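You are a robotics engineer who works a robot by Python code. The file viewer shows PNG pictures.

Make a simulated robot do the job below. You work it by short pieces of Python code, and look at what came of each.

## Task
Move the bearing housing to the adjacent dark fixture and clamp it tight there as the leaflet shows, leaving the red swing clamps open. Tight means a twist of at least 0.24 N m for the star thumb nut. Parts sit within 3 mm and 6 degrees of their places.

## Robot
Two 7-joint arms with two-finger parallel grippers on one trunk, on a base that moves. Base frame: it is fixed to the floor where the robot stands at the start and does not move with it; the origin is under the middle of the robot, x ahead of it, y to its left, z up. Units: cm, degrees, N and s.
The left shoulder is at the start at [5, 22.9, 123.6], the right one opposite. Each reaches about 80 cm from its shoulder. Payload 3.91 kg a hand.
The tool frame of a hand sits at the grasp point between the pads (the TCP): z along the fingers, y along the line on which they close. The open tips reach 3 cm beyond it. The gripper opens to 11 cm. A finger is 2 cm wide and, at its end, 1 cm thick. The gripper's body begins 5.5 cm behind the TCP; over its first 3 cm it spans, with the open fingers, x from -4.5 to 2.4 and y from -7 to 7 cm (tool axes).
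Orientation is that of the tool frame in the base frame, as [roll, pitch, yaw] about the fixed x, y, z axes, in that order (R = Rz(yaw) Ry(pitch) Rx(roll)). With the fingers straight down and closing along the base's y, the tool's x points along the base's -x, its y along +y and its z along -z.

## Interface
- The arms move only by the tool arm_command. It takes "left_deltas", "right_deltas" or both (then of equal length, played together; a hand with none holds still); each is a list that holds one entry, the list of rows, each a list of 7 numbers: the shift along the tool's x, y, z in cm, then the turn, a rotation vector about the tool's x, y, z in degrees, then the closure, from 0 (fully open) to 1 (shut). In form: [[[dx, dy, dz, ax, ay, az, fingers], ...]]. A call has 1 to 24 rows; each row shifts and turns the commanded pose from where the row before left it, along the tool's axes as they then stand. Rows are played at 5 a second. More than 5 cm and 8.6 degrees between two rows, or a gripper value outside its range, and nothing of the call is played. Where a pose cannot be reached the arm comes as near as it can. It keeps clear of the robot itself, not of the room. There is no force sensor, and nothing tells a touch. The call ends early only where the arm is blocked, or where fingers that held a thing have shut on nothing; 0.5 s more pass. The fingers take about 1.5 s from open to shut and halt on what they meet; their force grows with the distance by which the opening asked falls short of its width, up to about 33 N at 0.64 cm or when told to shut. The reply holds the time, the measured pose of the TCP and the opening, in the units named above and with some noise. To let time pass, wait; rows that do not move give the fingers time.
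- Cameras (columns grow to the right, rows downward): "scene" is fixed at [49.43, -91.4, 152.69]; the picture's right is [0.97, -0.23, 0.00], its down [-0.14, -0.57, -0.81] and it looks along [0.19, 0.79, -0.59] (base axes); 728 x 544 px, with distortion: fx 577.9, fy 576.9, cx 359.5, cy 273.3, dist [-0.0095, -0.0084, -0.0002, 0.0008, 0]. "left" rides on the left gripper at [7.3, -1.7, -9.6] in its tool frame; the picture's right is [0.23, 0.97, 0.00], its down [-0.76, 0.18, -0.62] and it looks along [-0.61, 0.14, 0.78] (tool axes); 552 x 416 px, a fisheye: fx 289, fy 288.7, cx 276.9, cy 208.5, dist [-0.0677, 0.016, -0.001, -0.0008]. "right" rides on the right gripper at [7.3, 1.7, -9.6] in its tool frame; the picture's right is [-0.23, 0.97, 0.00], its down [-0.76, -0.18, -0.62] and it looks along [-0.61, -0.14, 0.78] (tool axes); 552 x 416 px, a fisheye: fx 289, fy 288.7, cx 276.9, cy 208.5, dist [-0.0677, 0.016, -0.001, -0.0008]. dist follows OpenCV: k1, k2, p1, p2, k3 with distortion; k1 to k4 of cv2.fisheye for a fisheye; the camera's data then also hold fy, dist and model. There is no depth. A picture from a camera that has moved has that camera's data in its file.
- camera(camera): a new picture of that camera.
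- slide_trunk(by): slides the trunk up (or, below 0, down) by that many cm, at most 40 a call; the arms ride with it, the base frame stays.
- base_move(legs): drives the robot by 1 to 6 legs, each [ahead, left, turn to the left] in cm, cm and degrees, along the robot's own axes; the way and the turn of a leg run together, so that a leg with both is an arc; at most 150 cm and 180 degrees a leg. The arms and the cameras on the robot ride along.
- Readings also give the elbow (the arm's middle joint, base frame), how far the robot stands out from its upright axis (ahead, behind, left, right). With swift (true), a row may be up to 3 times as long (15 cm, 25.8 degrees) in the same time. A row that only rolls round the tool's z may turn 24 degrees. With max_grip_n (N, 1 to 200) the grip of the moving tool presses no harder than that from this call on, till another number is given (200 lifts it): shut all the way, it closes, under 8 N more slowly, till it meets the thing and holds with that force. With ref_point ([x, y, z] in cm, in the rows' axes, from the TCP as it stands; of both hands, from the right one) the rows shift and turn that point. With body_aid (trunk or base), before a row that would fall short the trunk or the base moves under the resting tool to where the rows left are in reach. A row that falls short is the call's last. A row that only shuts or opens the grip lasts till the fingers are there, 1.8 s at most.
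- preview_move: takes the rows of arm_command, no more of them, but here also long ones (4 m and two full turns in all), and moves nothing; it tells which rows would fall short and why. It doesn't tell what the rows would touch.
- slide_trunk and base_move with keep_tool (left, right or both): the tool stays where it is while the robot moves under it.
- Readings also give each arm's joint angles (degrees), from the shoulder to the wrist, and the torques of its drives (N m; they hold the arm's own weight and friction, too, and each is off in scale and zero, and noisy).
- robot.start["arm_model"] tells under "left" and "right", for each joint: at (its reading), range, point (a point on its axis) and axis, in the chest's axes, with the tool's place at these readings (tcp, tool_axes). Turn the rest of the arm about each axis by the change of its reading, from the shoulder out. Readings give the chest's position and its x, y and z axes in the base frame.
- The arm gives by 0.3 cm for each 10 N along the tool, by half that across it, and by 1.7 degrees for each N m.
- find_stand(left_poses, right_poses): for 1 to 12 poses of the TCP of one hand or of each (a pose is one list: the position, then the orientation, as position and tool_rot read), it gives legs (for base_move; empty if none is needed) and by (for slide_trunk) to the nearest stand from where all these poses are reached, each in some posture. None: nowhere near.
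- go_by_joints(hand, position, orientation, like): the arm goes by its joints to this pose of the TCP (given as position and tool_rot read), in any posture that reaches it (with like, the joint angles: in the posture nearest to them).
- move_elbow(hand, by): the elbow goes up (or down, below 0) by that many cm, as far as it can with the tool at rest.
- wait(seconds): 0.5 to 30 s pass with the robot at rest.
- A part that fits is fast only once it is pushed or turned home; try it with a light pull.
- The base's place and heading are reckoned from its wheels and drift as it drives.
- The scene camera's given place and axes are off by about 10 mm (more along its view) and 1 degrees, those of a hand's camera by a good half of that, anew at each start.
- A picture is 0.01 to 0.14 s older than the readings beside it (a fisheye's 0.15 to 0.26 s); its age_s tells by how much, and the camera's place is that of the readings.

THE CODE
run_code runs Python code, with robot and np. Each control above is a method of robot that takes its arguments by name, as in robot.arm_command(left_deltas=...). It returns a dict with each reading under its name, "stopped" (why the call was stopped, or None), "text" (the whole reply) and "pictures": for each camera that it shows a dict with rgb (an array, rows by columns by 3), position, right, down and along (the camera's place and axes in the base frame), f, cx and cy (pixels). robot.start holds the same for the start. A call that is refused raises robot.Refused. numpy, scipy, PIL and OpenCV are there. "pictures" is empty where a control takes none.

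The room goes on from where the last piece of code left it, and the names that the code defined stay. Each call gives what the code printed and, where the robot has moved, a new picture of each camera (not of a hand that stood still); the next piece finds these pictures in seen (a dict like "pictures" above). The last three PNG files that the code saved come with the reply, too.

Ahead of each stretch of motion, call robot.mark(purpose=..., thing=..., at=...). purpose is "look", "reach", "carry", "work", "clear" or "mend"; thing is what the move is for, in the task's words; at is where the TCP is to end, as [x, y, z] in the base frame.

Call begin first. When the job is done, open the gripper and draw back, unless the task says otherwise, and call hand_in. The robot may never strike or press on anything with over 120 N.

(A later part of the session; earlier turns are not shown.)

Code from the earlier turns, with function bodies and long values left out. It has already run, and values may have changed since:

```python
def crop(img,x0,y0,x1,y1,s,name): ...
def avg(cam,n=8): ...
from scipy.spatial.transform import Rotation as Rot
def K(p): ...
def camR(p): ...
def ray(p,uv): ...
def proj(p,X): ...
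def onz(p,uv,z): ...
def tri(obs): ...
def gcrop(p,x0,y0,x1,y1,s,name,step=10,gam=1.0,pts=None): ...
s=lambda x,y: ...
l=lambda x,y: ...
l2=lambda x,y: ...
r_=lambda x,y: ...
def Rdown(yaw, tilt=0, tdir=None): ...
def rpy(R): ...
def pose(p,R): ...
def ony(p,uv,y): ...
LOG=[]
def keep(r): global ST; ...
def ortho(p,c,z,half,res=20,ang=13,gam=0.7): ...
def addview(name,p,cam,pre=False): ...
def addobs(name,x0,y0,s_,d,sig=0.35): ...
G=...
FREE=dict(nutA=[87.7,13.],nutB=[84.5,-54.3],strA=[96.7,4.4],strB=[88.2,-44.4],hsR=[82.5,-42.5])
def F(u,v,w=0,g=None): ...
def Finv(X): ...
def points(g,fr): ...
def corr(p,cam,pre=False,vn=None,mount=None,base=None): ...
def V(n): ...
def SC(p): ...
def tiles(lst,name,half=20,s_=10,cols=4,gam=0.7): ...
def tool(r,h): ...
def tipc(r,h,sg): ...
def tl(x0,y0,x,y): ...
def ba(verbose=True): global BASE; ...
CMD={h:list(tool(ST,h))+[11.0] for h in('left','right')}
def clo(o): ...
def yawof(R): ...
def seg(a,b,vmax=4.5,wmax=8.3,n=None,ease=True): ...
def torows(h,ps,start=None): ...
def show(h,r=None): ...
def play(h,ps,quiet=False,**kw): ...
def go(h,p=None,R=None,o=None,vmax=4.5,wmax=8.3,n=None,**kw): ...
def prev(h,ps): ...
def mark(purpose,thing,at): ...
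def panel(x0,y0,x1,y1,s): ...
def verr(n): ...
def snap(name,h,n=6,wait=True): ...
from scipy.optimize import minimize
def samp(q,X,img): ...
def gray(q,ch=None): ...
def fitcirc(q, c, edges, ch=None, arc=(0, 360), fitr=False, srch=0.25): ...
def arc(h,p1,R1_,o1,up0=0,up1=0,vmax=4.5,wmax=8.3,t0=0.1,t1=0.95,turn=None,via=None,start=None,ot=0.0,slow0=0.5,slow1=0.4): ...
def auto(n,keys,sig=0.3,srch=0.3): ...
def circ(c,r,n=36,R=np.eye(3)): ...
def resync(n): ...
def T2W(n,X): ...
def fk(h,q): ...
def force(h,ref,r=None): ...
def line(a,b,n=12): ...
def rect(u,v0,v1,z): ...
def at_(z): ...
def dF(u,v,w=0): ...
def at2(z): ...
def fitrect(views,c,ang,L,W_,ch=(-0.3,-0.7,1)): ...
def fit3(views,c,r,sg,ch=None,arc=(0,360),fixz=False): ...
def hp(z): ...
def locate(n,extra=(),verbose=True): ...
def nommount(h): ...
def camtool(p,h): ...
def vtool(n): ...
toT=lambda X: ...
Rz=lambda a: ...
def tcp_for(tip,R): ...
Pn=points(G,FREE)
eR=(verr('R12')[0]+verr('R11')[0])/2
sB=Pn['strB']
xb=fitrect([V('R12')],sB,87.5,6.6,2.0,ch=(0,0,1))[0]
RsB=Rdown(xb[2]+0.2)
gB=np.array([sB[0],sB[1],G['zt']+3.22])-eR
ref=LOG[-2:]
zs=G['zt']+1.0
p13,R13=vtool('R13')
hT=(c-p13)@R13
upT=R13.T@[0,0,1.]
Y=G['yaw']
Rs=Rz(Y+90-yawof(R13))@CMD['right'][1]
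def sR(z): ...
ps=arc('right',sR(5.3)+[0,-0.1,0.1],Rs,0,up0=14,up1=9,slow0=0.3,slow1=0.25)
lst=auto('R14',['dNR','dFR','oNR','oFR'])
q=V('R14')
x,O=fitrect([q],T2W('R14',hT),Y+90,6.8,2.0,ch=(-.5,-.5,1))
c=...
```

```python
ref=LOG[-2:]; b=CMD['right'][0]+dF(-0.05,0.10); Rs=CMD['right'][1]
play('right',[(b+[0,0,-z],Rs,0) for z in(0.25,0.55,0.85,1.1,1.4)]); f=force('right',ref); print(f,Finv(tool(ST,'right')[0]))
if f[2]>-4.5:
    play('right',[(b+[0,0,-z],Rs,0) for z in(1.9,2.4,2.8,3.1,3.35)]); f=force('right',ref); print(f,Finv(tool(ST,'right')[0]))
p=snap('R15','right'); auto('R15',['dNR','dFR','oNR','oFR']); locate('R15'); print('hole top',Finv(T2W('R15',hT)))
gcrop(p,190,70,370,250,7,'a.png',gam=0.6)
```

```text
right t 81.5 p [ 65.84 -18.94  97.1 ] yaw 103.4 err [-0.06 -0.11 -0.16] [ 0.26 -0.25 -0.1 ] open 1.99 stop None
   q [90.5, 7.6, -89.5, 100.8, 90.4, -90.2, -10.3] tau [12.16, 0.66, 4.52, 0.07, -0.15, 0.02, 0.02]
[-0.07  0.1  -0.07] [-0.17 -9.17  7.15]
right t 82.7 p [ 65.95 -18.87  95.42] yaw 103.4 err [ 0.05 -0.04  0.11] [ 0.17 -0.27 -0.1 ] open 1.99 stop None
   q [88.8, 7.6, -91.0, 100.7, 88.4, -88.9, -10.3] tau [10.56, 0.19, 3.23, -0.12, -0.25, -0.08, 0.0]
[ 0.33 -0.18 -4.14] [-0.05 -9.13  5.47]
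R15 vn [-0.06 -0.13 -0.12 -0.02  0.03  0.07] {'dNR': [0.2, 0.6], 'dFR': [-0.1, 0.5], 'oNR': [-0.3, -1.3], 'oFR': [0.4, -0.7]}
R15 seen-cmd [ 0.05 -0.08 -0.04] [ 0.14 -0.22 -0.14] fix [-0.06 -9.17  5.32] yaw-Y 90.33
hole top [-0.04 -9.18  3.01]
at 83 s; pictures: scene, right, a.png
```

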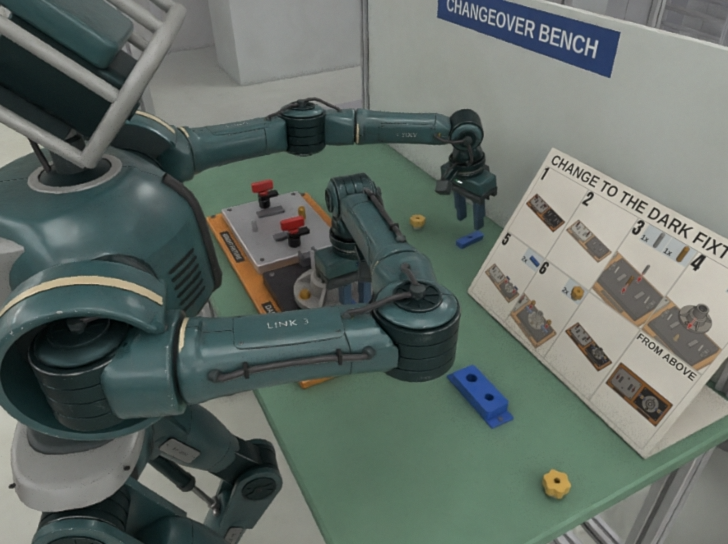

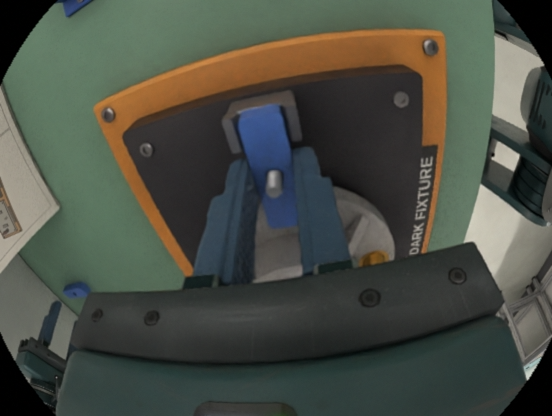

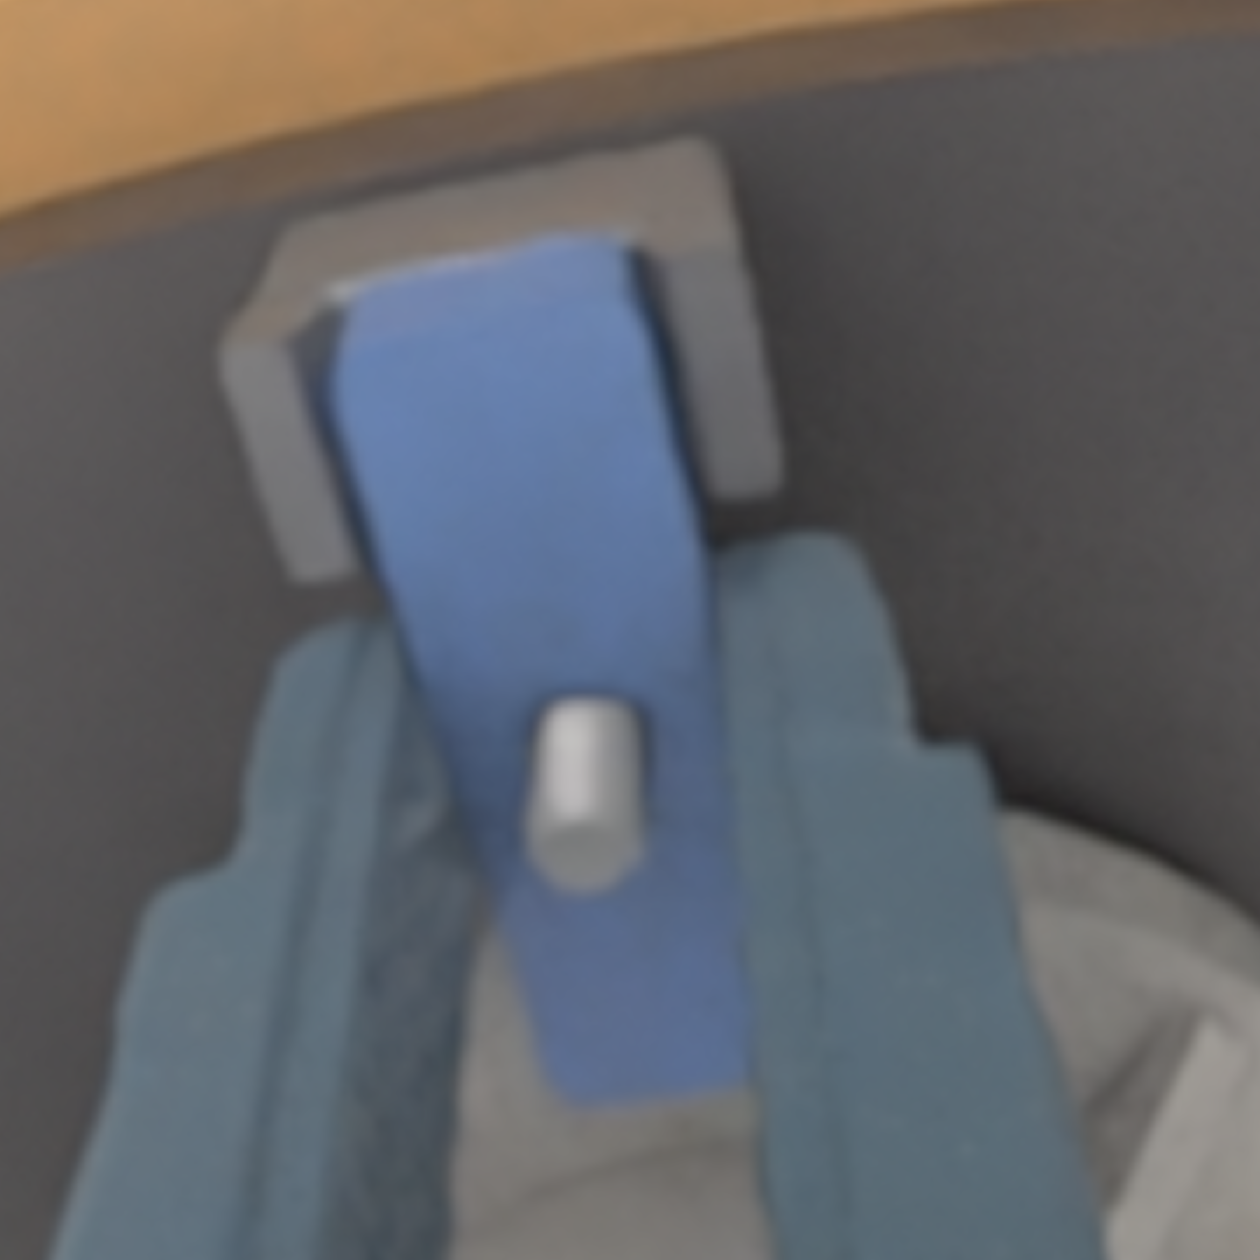

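```python
def star(c,ph,r0,a,b=0,n=120):
    th=np.linspace(0,2*np.pi,n,endpoint=False); r=r0+a*np.cos(6*(th-np.radians(ph)))+b*np.cos(12*(th-np.radians(ph))); D=np.stack([np.cos(th),np.sin(th),0*th],1); return np.array(c)+r[:,None]*D,D
def fitstar(views,c,ch=(1,0,-0.3),free=True,shape=(1.75,.12,.02)):
    ims=[gray(q,ch) for q in views]
    def sc(x):
        sh=x[3:] if len(x)>3 else shape
        P_,D=star(np.array(c)+[x[0],x[1],0],x[2],*sh); return -sum(np.mean(samp(q,P_-D*.08,im)-samp(q,P_+D*.08,im)) for q,im in zip(views,ims))
    x0=np.array(min(([0,0,ph]+(list(shape) if free else []) for ph in range(0,60,4)),key=sc),float)
    so=minimize(sc,x0,method='Nelder-Mead',options=dict(initial_simplex=np.vstack([x0,x0+np.diag([.06,.06,3,.06,.03,.02][:len(x0)])]),maxiter=800)); x=so.x
    return x,star(np.array(c)+[x[0],x[1],0],x[2],*(x[3:] if free else shape))[0]
Pn=points(G,FREE); lst=[]; NUT={}
for k,vs in(('nutB',['S0','R3','R4','R2']),('nutA',['L12','L3','L7','S0'])):
    x,O=fitstar([V(n) for n in vs[:3]],Pn[k]); NUT[k]=x; print(k,x,Finv(Pn[k]))
    O=np.vstack([O[::2],O[::3]-[0,0,1.4],circ(Pn[k]-[0,0,2.4],1.0,24)])
    lst+=[(V(n),proj(V(n),Pn[k]-[0,0,1])[0],proj(V(n),O)) for n in vs]
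tiles(lst,'a.png',half=28,s_=7)
```

```text
nutB [ 0.01  0.   50.23  1.55 -0.13  0.  ] [  9.79 -46.9   -1.42]
nutA [-0.    0.04 46.47  1.56  0.12 -0.  ] [28.62 17.91 -1.42]
at 83 s; pictures: a.png
```

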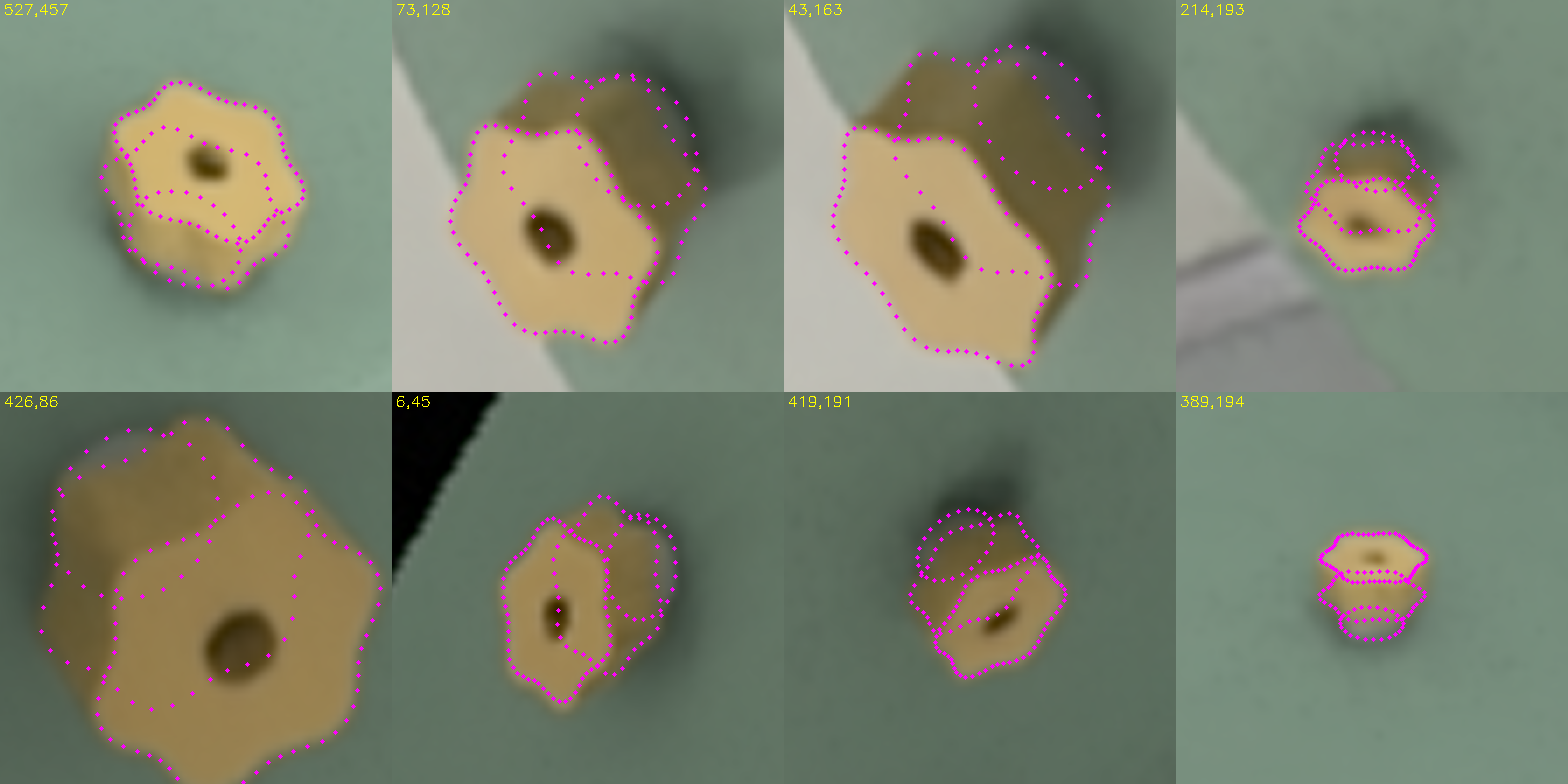

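```python
b2=b+[0,0,-3.25]; nB=Pn['nutB'].copy(); RnB=Rdown(140.2+0.25)
mark('clear','blue strap clamp',b2+[0,0,3])
play('right',[(b2,Rs,4.4)],quiet=True) if False else None
play('right',[(CMD['right'][0],Rs,4.4)],quiet=True)
st=(b2+[0,0,2.5],Rs,4.4)
ps=[(b2+[0,0,0.8],Rs,4.4),st]+arc('right',nB+[0,0,5.5],RnB,4.4,up0=4,up1=11,start=st,slow0=0.8,slow1=0.35,t0=0.1,t1=0.9)
print(np.array([Finv(p_)-[0,0,3] for p_,R_,o_ in ps]).T)
mark('reach','star thumb nut',nB+[0,0,1.6]); play('right',ps)
# left strap
eL=verr('L12')[0]; eL[1]*=0.7; sA=Pn['strA']; RsA=Rdown(22.5,11)
gA=tcp_for([sA[0],sA[1],G['zt']+0.38],RsA)-eL; refL=LOG[-3:]
mark('reach','blue strap clamp',gA)
play('left',[(gA+[0,0,z],RsA,3.4) for z in(3.2,1.7,0.6,0)]); print(force('left',refL))
play('left',[(gA,RsA,0)],max_grip_n=25)
p=snap('L13','left'); snap('R16','right',wait=False); print(force('left',refL))
gcrop(V('L13'),180,60,520,280,4.5,'b.png',gam=0.7,pts=proj(V('L13'),list(points(G,FREE).values())))
```

```text
[[ -0.09  -0.09   0.59   1.63   2.69   3.76   4.84   5.91   6.97   8.02   9.01   9.73   9.79]
 [ -9.08  -9.08 -11.68 -15.68 -19.74 -23.83 -27.94 -32.03 -36.11 -40.12 -43.92 -46.66 -46.9 ]
 [  3.27   4.97   6.77   7.72   8.28   8.57   8.65   8.49   8.03   7.16   5.58   2.54   1.08]]
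right t 87.2 p [ 83.94 -53.68  93.95] yaw 140.1 err [-0.11 -0.23 -0.08] [ 0.04 -0.42 -0.35] open 4.38 stop None
   q [86.3, 45.9, -88.8, 78.1, 87.6, -87.6, -108.2] tau [13.83, 0.93, 4.17, 0.45, -0.09, -0.07, 0.07]
L12 seen-cmd [-0.07  0.3   0.04] [-0.04  0.21  0.06] fix [34.89  7.9   3.6 ] yaw-Y 9.84
left t 88.4 p [96.49  5.31 89.38] yaw 22.7 err [ 0.12  0.21 -0.03] [0.01 0.22 0.22] open 3.43 stop None
   q [82.2, 22.9, -88.1, 36.4, -100.1, 75.0, -142.1] tau [17.38, 1.15, 4.17, -0.38, -0.02, -0.08, 0.03]
[-0.26  0.03  0.66]
left t 89.8 p [96.48  5.33 89.4 ] yaw 22.7 err [ 0.11  0.23 -0.01] [0.01 0.22 0.22] open 1.97 stop None
   q [82.2, 22.9, -88.1, 36.5, -100.1, 75.0, -142.0] tau [16.59, 0.99, 3.85, -0.4, -0.1, -0.07, -0.06]
[ 0.28  0.21 -0.31]
at 90 s; pictures: scene, right, left, b.png
```

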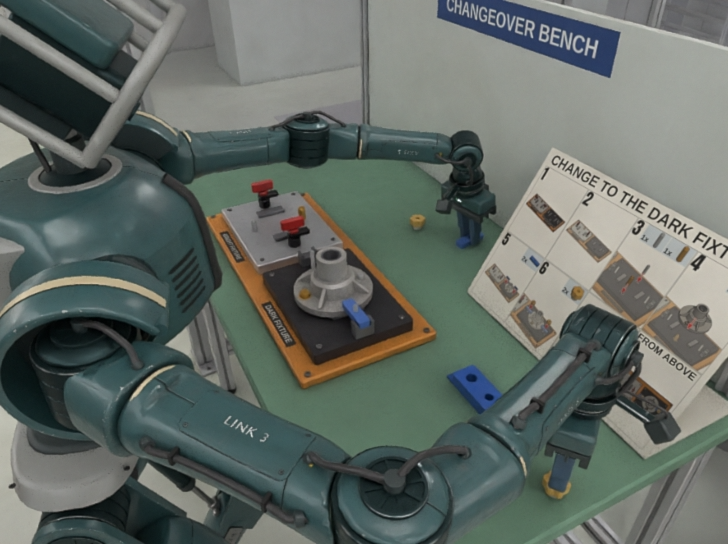

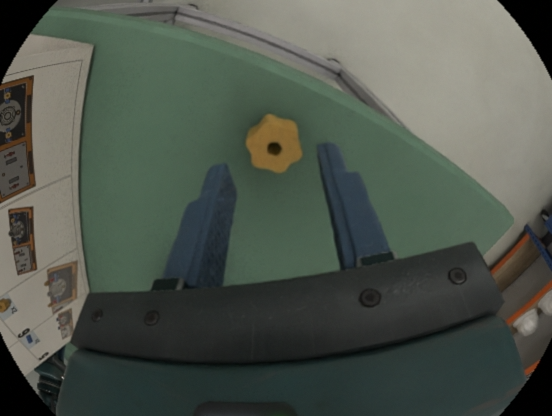

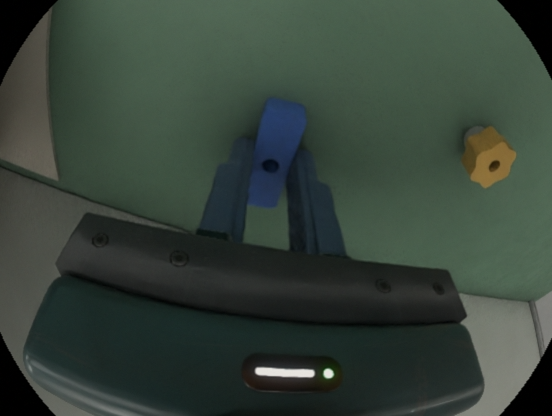

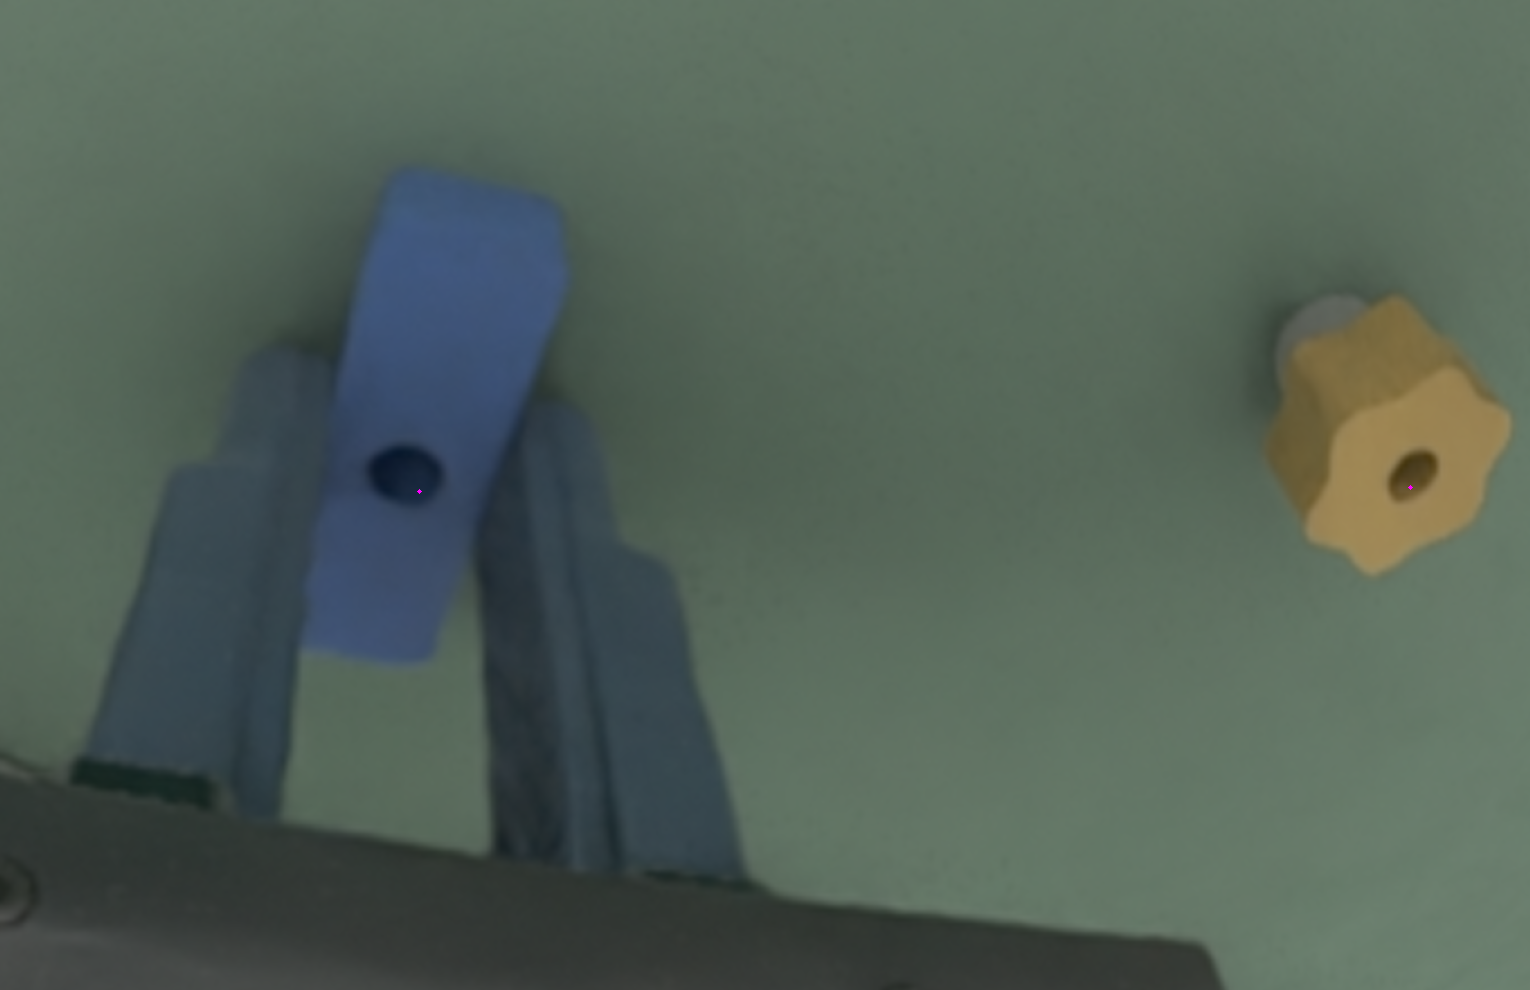

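```python
auto('L13',['nutA'],srch=0.4); locate('L13'); q=V('L13'); zs=G['zt']+1.0
c,_,_=fitcirc(q,onz(q,(180+406/4.5,60+474/4.5),zs),[(.43,-1)]); x,O=fitrect([q],c,22.6,6.6,2.0,ch=(-.5,-.5,1)); print(x,(c-sA)@Rz(22.5))
p13,R13=vtool('L13'); hTL=(c-p13)@R13; upL=R13.T@[0,0,1.]; print('hole top in tool',hTL,upL*57.3,yawof(R13))
Y=G['yaw']; Q=Rz(Y+90-yawof(R13)); RsL=Q@CMD['left'][1]
def sL(z): return F(0,9.09,z+1.0)-Q@R13@hTL
ps=arc('left',sL(5.3)-[0.1,0.1,0.1],RsL,0,up0=12,up1=8,slow0=0.3,slow1=0.25,t0=0.08,t1=0.93)
print(np.array([Finv(p_)-[0,0,3.3] for p_,R_,o_ in ps]).T)
t=robot.preview_move(left_deltas=[torows('left',ps+[(sL(2),RsL,0)])])['text']; print(t)
if t.startswith('every row'):
    mark('carry','blue strap clamp',sL(2.0)); play('left',ps)
    p=snap('L14','left'); S14=avg('scene',6)
    gcrop(V('L14'),0,0,552,290,2.8,'a.png',gam=0.7,pts=proj(V('L14'),list(points(G,FREE).values())))
```

```text
L13 vn [ 0.11  0.06  0.08  0.01  0.01 -0.02] {'nutA': [-0.0, 0.0]}
L13 seen-cmd [0.01 0.01 0.18] [0.04 0.34 0.3 ] fix [35.    7.38 -0.36] yaw-Y 9.78
[-0.29 -0.08 23.82  7.25  1.96] [-0.02 -0.19  0.01]
hole top in tool [-0.09  0.02  2.52] [-10.64   0.17 -56.3 ] 22.80272108426935
[[34.85 33.04 30.39 27.33 24.08 20.72 17.27 13.78 10.26  6.72  3.23  0.13 -0.1 ]
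 [ 7.38  7.44  7.52  7.61  7.71  7.82  7.92  8.03  8.14  8.25  8.36  8.46  8.46]
 [-2.55  0.87  3.21  4.99  6.38  7.47  8.3   8.87  9.17  9.13  8.54  6.41  5.36]]
every row is in reach
left t 93.3 p [61.97 -1.59 98.72] yaw 103.0 err [0.03 0.15 0.11] [-0.22  0.05  0.3 ] open 1.97 stop None
   q [95.3, 56.2, -91.6, 131.9, -86.1, 101.1, -1.1] tau [8.93, -0.69, 5.19, -0.84, 0.03, 0.18, -0.06]
at 94 s; pictures: scene, left, a.png
```

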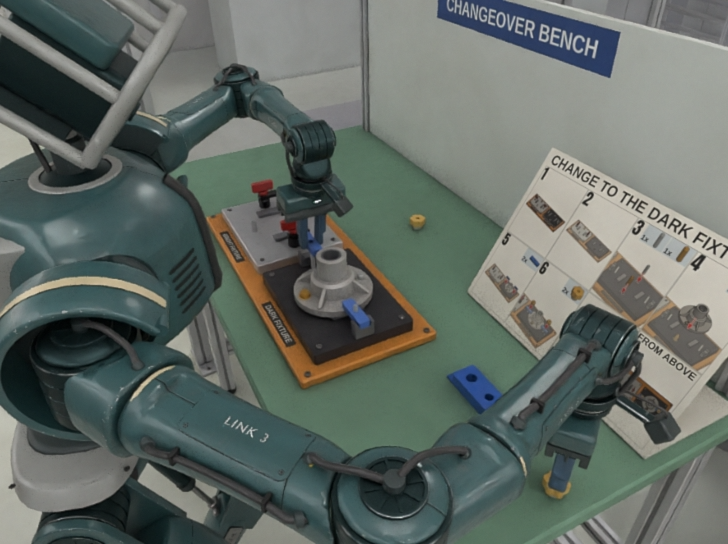

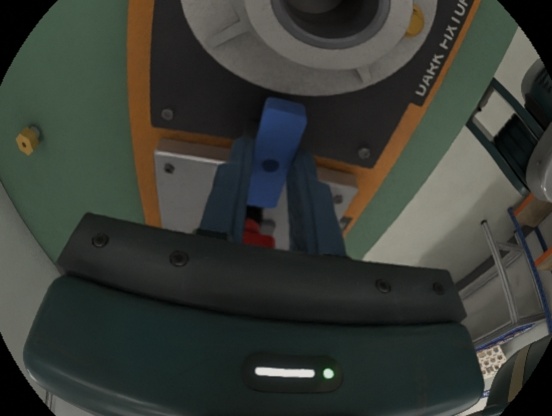

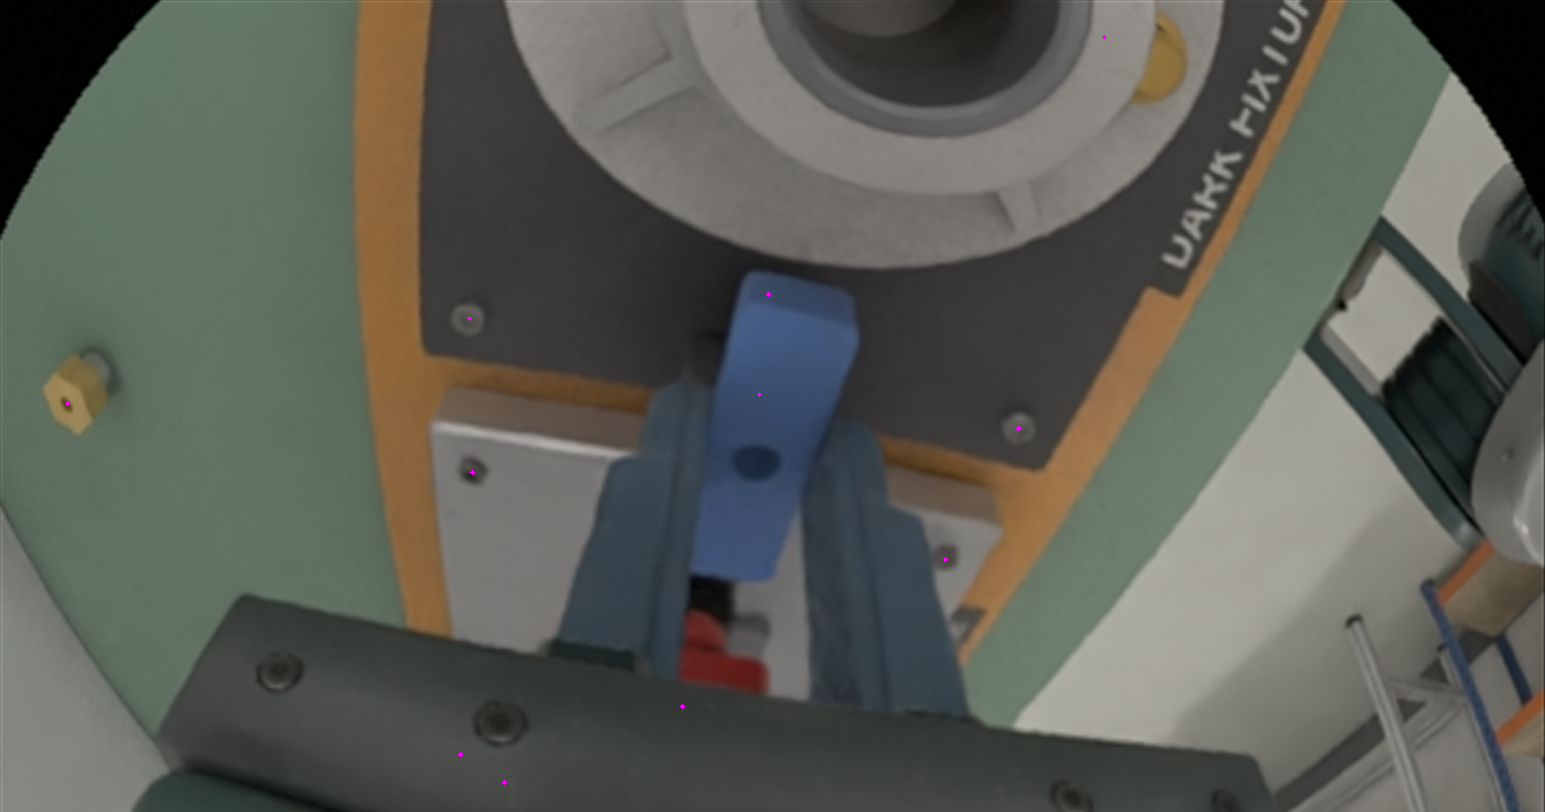

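```python
auto('L14',['dFL','dNL','bFR','bNR','nutA']); locate('L14'); q=V('L14')
c,_,_=fitcirc(q,T2W('L14',hTL),[(.43,-1)]); hb=Finv(c-vtool('L14')[1]@upL); print('hole top',Finv(T2W('L14',hTL)),Finv(c),'bottom',hb)
d=np.array([0.01,9.10])-hb[:2]; print(d)
if np.linalg.norm(d)<0.35:
    refL=LOG[-2:]; b=CMD['left'][0]+dF(*d); RsL=CMD['left'][1]; z0=hb[2]
    play('left',[(b+[0,0,z-z0],RsL,0) for z in(5.1,4.65,4.3,4.0,3.75)]); f=force('left',refL); print(f,Finv(tool(ST,'left')[0]))
    if f[2]>-4.5:
        play('left',[(b+[0,0,z-z0],RsL,0) for z in(3.25,2.75,2.3,2.0,1.8)]); f=force('left',refL); print(f,Finv(tool(ST,'left')[0]))
    p=snap('L15','left'); auto('L15',['dFL','dNL','nutA']); locate('L15'); print('hole top',Finv(T2W('L15',hTL)))
    gcrop(p,190,70,370,250,7,'a.png',gam=0.6)
```

```text
L14 vn [-0.01  0.   -0.02  0.04  0.08 -0.07] {'dFL': [0.3, -0.3], 'dNL': [-0.4, -0.3], 'bFR': [-0.3, 0.9], 'bNR': [0.2, 0.4], 'nutA': [0.0, -0.1]}
L14 seen-cmd [0.   0.15 0.15] [-0.06  0.15  0.16] fix [-0.06  8.61  8.81] yaw-Y 89.86
hole top [-0.08  9.17  6.35] [-0.08  9.17  6.35] bottom [-0.08  9.17  5.35]
[ 0.09 -0.07]
left t 95.0 p [62.02 -1.6  97.1 ] yaw 102.9 err [-0.02  0.19  0.09] [-0.07  0.29  0.14] open 1.97 stop None
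   q [93.2, 56.0, -92.9, 131.8, -88.9, 99.6, -1.3] tau [9.5, 0.06, 5.94, -0.73, 0.0, 0.09, -0.05]
[ 0.26 -0.65  1.05] [0.01 8.58 7.15]
left t 96.2 p [62.05 -1.59 95.41] yaw 102.8 err [0.01 0.2  0.35] [0.05 0.21 0.12] open 1.97 stop None
   q [91.0, 55.8, -94.3, 131.6, -91.9, 98.2, -1.1] tau [7.47, -1.45, 4.98, -1.01, -0.18, -0.91, 0.0]
[ 1.88 -3.57 -6.48] [0.04 8.58 5.46]
L15 vn [ 0.05 -0.01 -0.07  0.04 -0.07 -0.02] {'dFL': [0.1, -0.2], 'dNL': [-0.1, 0.0], 'nutA': [-0.1, 0.1]}
L15 seen-cmd [-0.01  0.18  0.38] [0.12 0.11 0.08] fix [0.02 8.57 5.49] yaw-Y 89.78
hole top [0.   9.14 3.03]
at 97 s; pictures: scene, left, a.png
```

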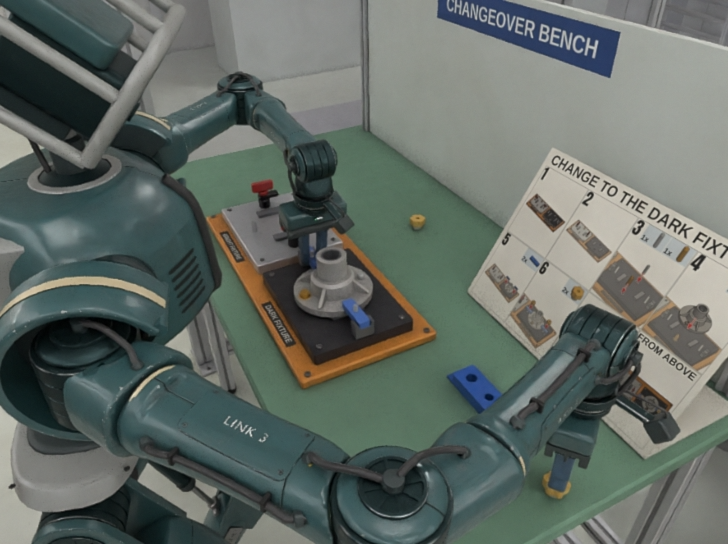

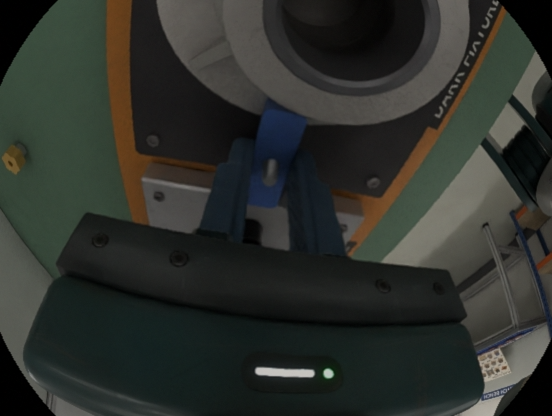

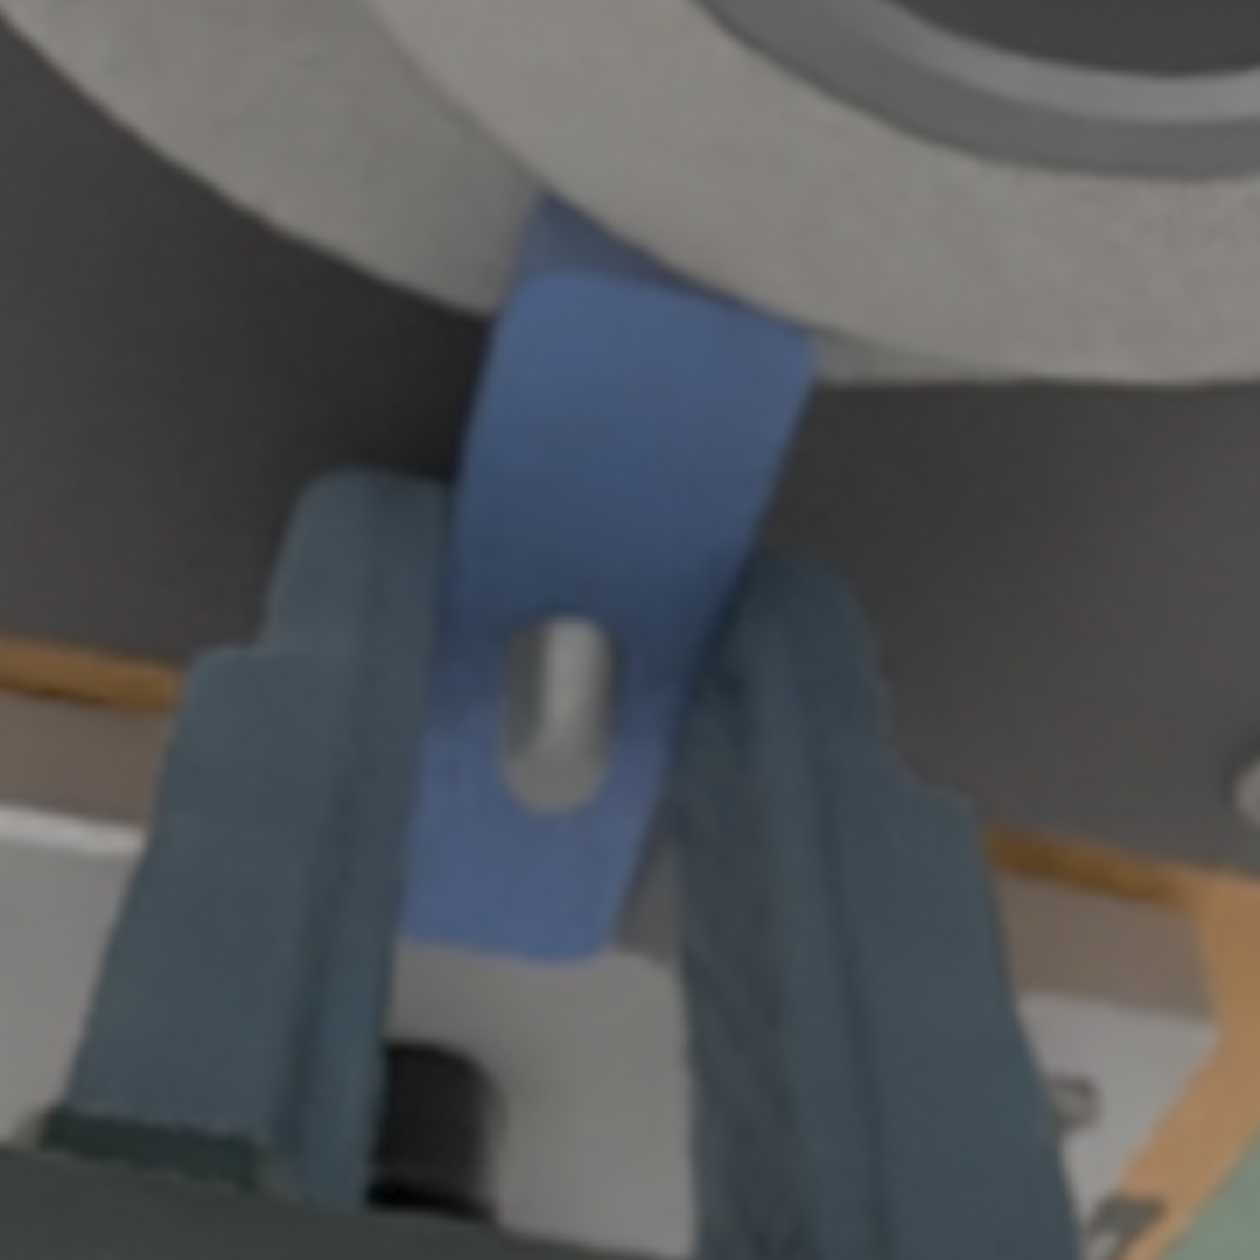

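```python
nA=Pn['nutA'].copy(); RnA=Rdown(166.5-0.25)
b2=CMD['left'][0].copy()
mark('clear','blue strap clamp',b2+[0,0,3])
play('left',[(b2,RsL,4.4)],quiet=True)
st=(b2+[0,0,2.6],RsL,4.4)
ps=[(b2+[0,0,0.9],RsL,4.4),st]+arc('left',nA+[0,-0.1,5.4],RnA,4.4,up0=5,up1=10,start=st,slow0=0.8,slow1=0.35,t0=0.05,t1=0.95)
print(np.array([Finv(p_)-[0,0,3] for p_,R_,o_ in ps]).T)
mark('reach','star thumb nut',nA+[0,0,1.5]); play('left',ps)
snap('L16','left'); snap('R17','right',wait=False); S17=avg('scene',6)
for n in('R16','R17'): auto(n,['nutB'],srch=0.4); locate(n)
print(fitstar([V('R17')],nB,free=False,shape=(1.56,.125,0))[0])
eR=(verr('R16')[0]+verr('R17')[0])/2; er=verr('R17')[1]; RnB2=Rot.from_rotvec(-np.radians(er*[1,1,0]*0.8)).as_matrix()@RnB
gN=nB+[0,0,1.5]-eR*0.8; ref=LOG[-2:]
mark('reach','star thumb nut',gN)
play('right',[(gN+[0,0,z],RnB2,4.4) for z in(3.2,1.7,0.6,0)]+[(gN,RnB2,0)],max_grip_n=200); print(force('right',ref))
p=snap('R18','right')
gcrop(V('R18'),190,100,370,260,7,'b.png',gam=0.7,pts=proj(V('R18'),[nB]))
gcrop(S17,280,235,400,345,10,'a.png',gam=0.8)
```

```text
[[-0.01 -0.01  2.03  5.43  8.95 12.5  16.04 19.56 23.   26.18 28.39 28.6 ]
 [ 8.39  8.39  9.06 10.19 11.34 12.51 13.68 14.84 15.97 17.02 17.75 17.82]
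 [ 3.01  4.71  6.83  7.86  8.36  8.51  8.36  7.87  6.95  5.31  2.43  0.98]]
left t 100.3 p [87.81 14.07 93.96] yaw 166.5 err [0.01 0.23 0.03] [-0.05  0.22  0.25] open 4.4 stop None
   q [87.6, 44.1, -91.2, 57.2, -89.9, 86.9, -0.1] tau [14.21, 0.92, 5.45, -0.27, -0.08, -0.11, -0.06]
R16 vn [ 0.   -0.05 -0.02 -0.   -0.   -0.  ] {'nutB': [0.0, -0.0]}
R16 seen-cmd [-0.04 -0.11  0.03] [ 0.09 -0.49 -0.35] fix [  9.73 -46.99   4.11] yaw-Y 127.08
R17 vn [ 0.   -0.05 -0.02 -0.   -0.   -0.  ] {'nutB': [0.0, -0.0]}
R17 seen-cmd [-0.04 -0.11  0.03] [ 0.09 -0.49 -0.35] fix [  9.73 -47.     4.11] yaw-Y 127.08
[-0.   -0.01 21.21]
R16 seen-cmd [-0.04 -0.11  0.03] [ 0.09 -0.49 -0.35] fix [  9.73 -46.99   4.11] yaw-Y 127.08
R17 seen-cmd [-0.04 -0.11  0.03] [ 0.09 -0.49 -0.35] fix [  9.73 -47.     4.11] yaw-Y 127.08
R17 seen-cmd [-0.04 -0.11  0.03] [ 0.09 -0.49 -0.35] fix [  9.73 -47.     4.11] yaw-Y 127.08
right t 102.4 p [ 83.81 -53.42  89.97] yaw 140.0 err [-0.28 -0.06 -0.04] [ 0.35 -0.37 -0.45] open 2.82 stop None
   q [81.9, 44.9, -89.4, 76.2, 85.8, -83.6, -108.9] tau [13.59, 0.91, 4.07, 0.6, -0.1, -0.02, 0.04]
[-0.33  0.18  0.19]
at 103 s; pictures: scene, right, left, b.png, a.png
```

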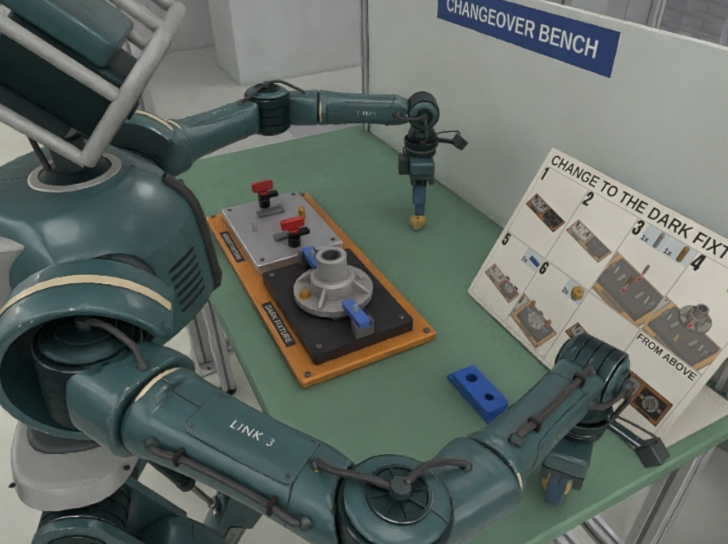

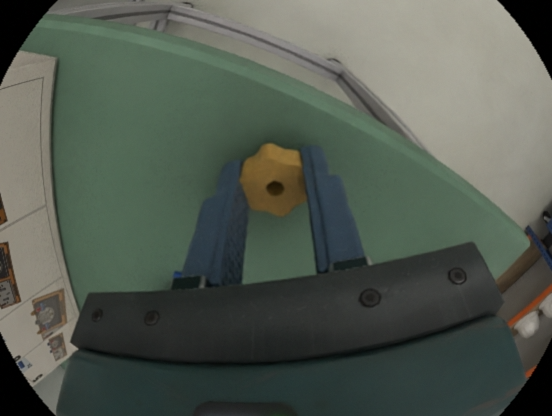

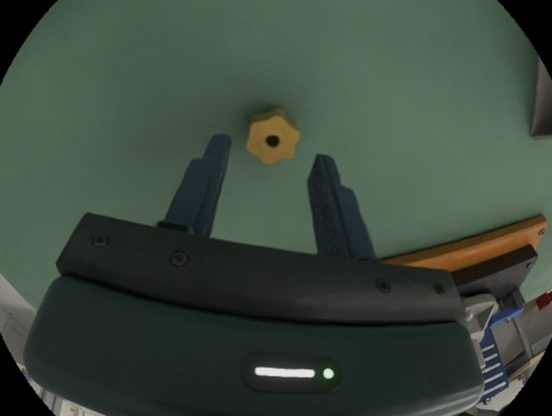

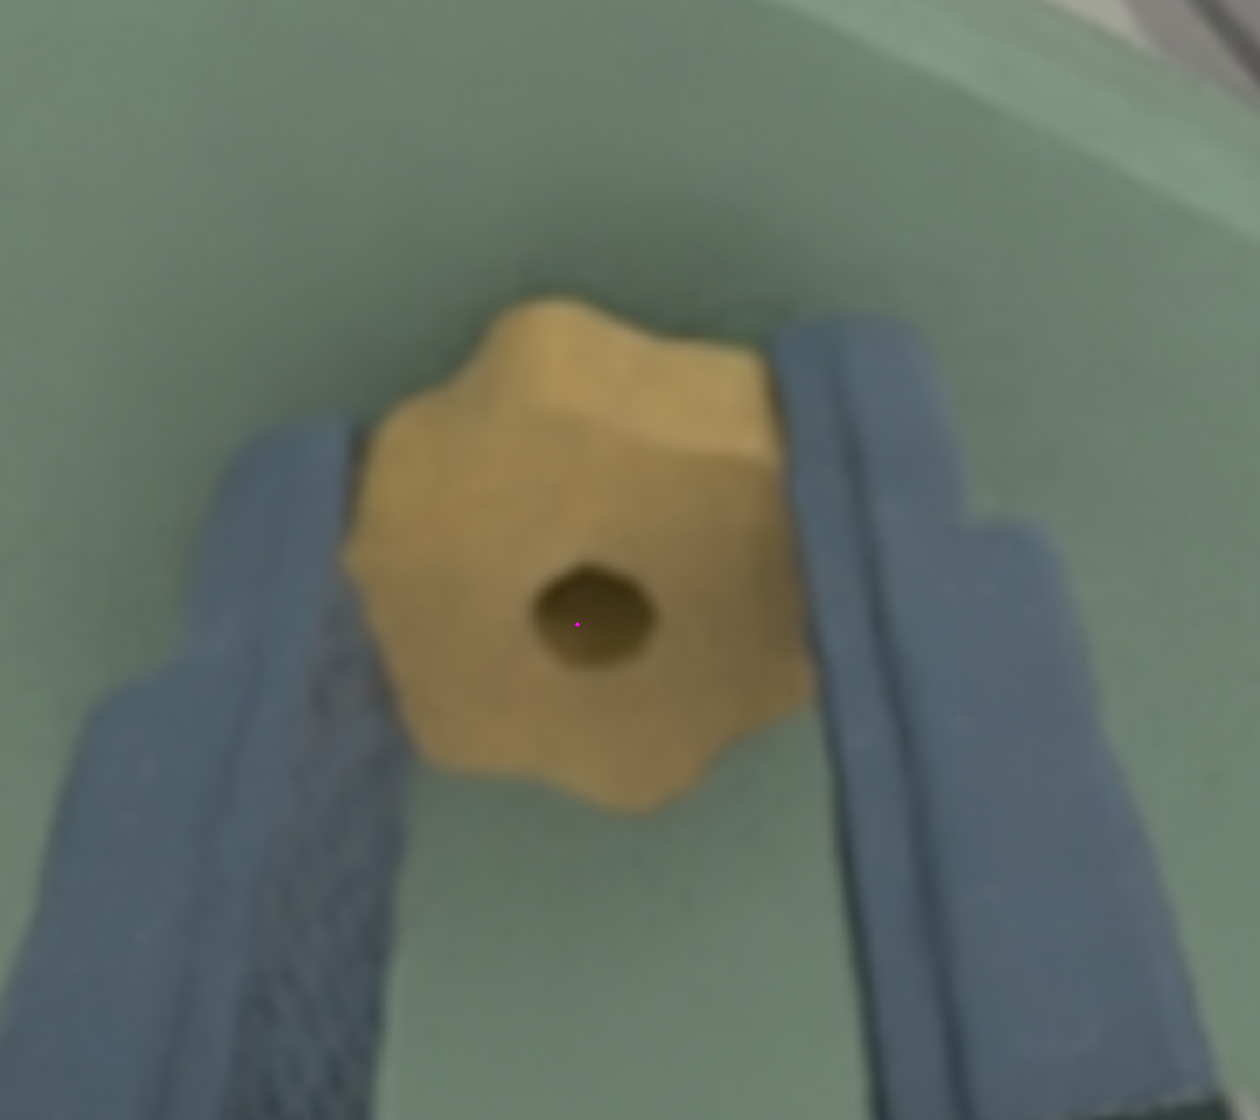

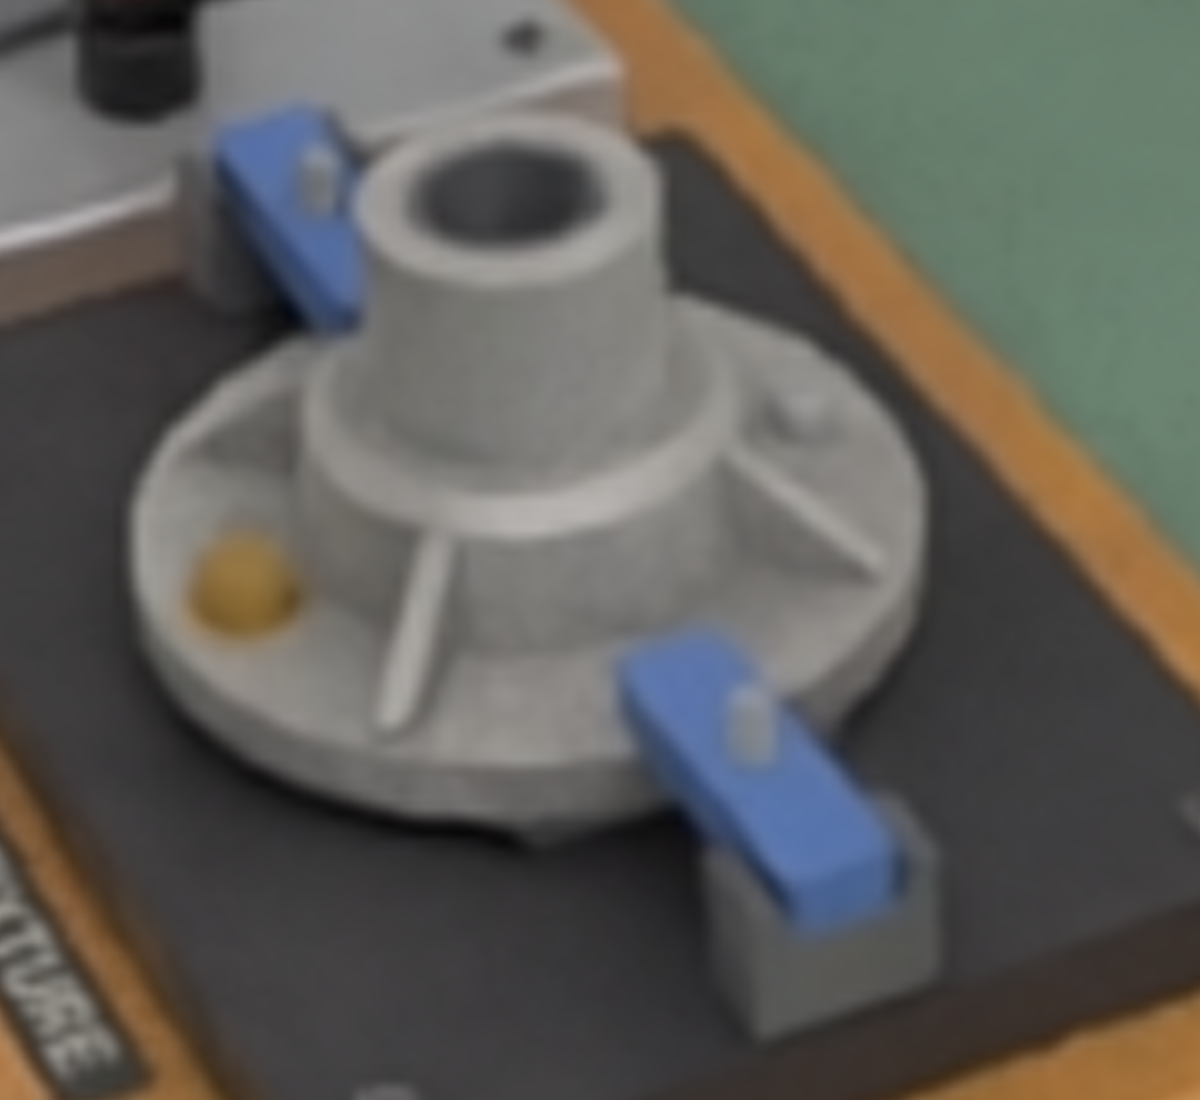

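```python
q=V('R18'); zn=G['zt']+2.4
c,_,_=fitcirc(q,onz(q,(190+594/7,100+617/7),zn),[(.42,-1)])
p18,R18=vtool('R18'); nT=(c-p18)@R18; upN=R18.T@[0,0,1.]; print('nut top in tool',nT,upN*57.3,yawof(R18),p18,ST['right_position'])
Q=Rz(255-140.45); RnS=Rdown(255)
hov=F(0.01,-9.10,5.2+2.4)-Rdown(255)@nT+[0,0,0.1]
ps=arc('right',hov,RnS,0,up0=13,up1=8,slow0=0.3,slow1=0.25,t0=0.04,t1=0.97,turn=115)
print(np.array([Finv(p_)-[0,0,3.9] for p_,R_,o_ in ps]).T)
t=robot.preview_move(right_deltas=[torows('right',ps+[(hov-[0,0,2],RnS,0)])])['text']; print(t)
if t.startswith('every row'):
    mark('carry','star thumb nut',hov-[0,0,1]); play('right',ps)
    p=snap('R19','right'); S19=avg('scene',6); print(ST['text'])
    gcrop(V('R19'),0,0,552,290,2.8,'a.png',gam=0.7,pts=proj(V('R19'),list(points(G,FREE).values())))
```

```text
nut top in tool [-0.05 -0.    1.42] [ -0.14  -0.09 -57.3 ] 140.1491038889015 [ 84.03 -53.59  89.95] [83.81, -53.41, 89.97]
[[  9.81   9.47   8.92   8.27   7.57   6.84   6.1    5.34   4.57   3.8    3.02   2.25   1.47   0.72   0.1    0.03]
 [-46.68 -45.35 -43.24 -40.75 -38.06 -35.26 -32.39 -29.48 -26.53 -23.56 -20.57 -17.58 -14.61 -11.72  -9.32  -9.06]
 [ -2.5    0.41   2.59   4.29   5.64   6.72   7.59   8.28   8.79   9.14   9.31   9.27   8.95   8.18   6.3    5.22]]
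every row is in reach
right t 106.5 p [ 66.01 -18.77  98.98] yaw -105.3 err [-0.01  0.01 -0.09] [ 0.02 -0.32 -0.3 ] open 2.8 stop None
   q [91.2, 7.2, -86.6, 100.2, 91.5, -93.2, -161.9] tau [11.7, 0.18, 4.38, -0.35, -0.13, 0.09, 0.07]
clock: 107.0
left_position: [87.79, 14.05, 93.98]
left_tool_rot: [-180.0, 0.1, -13.5]
left_opening: 4.4
left_joint angles: [87.7, 44.2, -91.1, 57.4, -89.9, 86.9, 0.0]
left_joint torques: [13.86, 0.03, 5.62, -0.65, 0.08, 0.03, -0.07]
left_elbow: [58.45, 19.21, 114.7]
right_position: [66.01, -18.79, 99.0]
right_tool_rot: [179.7, -0.1, 74.6]
right_opening: 2.8
right_joint angles: [91.2, 7.2, -86.6, 100.2, 91.5, -93.3, -161.9]
right_joint torques: [12.54, 0.74, 4.29, -0.15, -0.09, -0.02, 0.04]
right_elbow: [65.18, -48.93, 116.29]
trunk travel left (down, up): [-37.6, 12.7]
robot x, y, heading: [29.51, -23.94, -0.1]
stands out: [68.3, 29.5, 49.0, 29.7]
chest position: [29.5, -23.95, 115.61]
chest axes: [[1.0, -0.0042, 0.0], [0.0042, 1.0, 0.0], [0.0, 0.0, 1.0]]
at 107 s; pictures: scene, right, a.png
```

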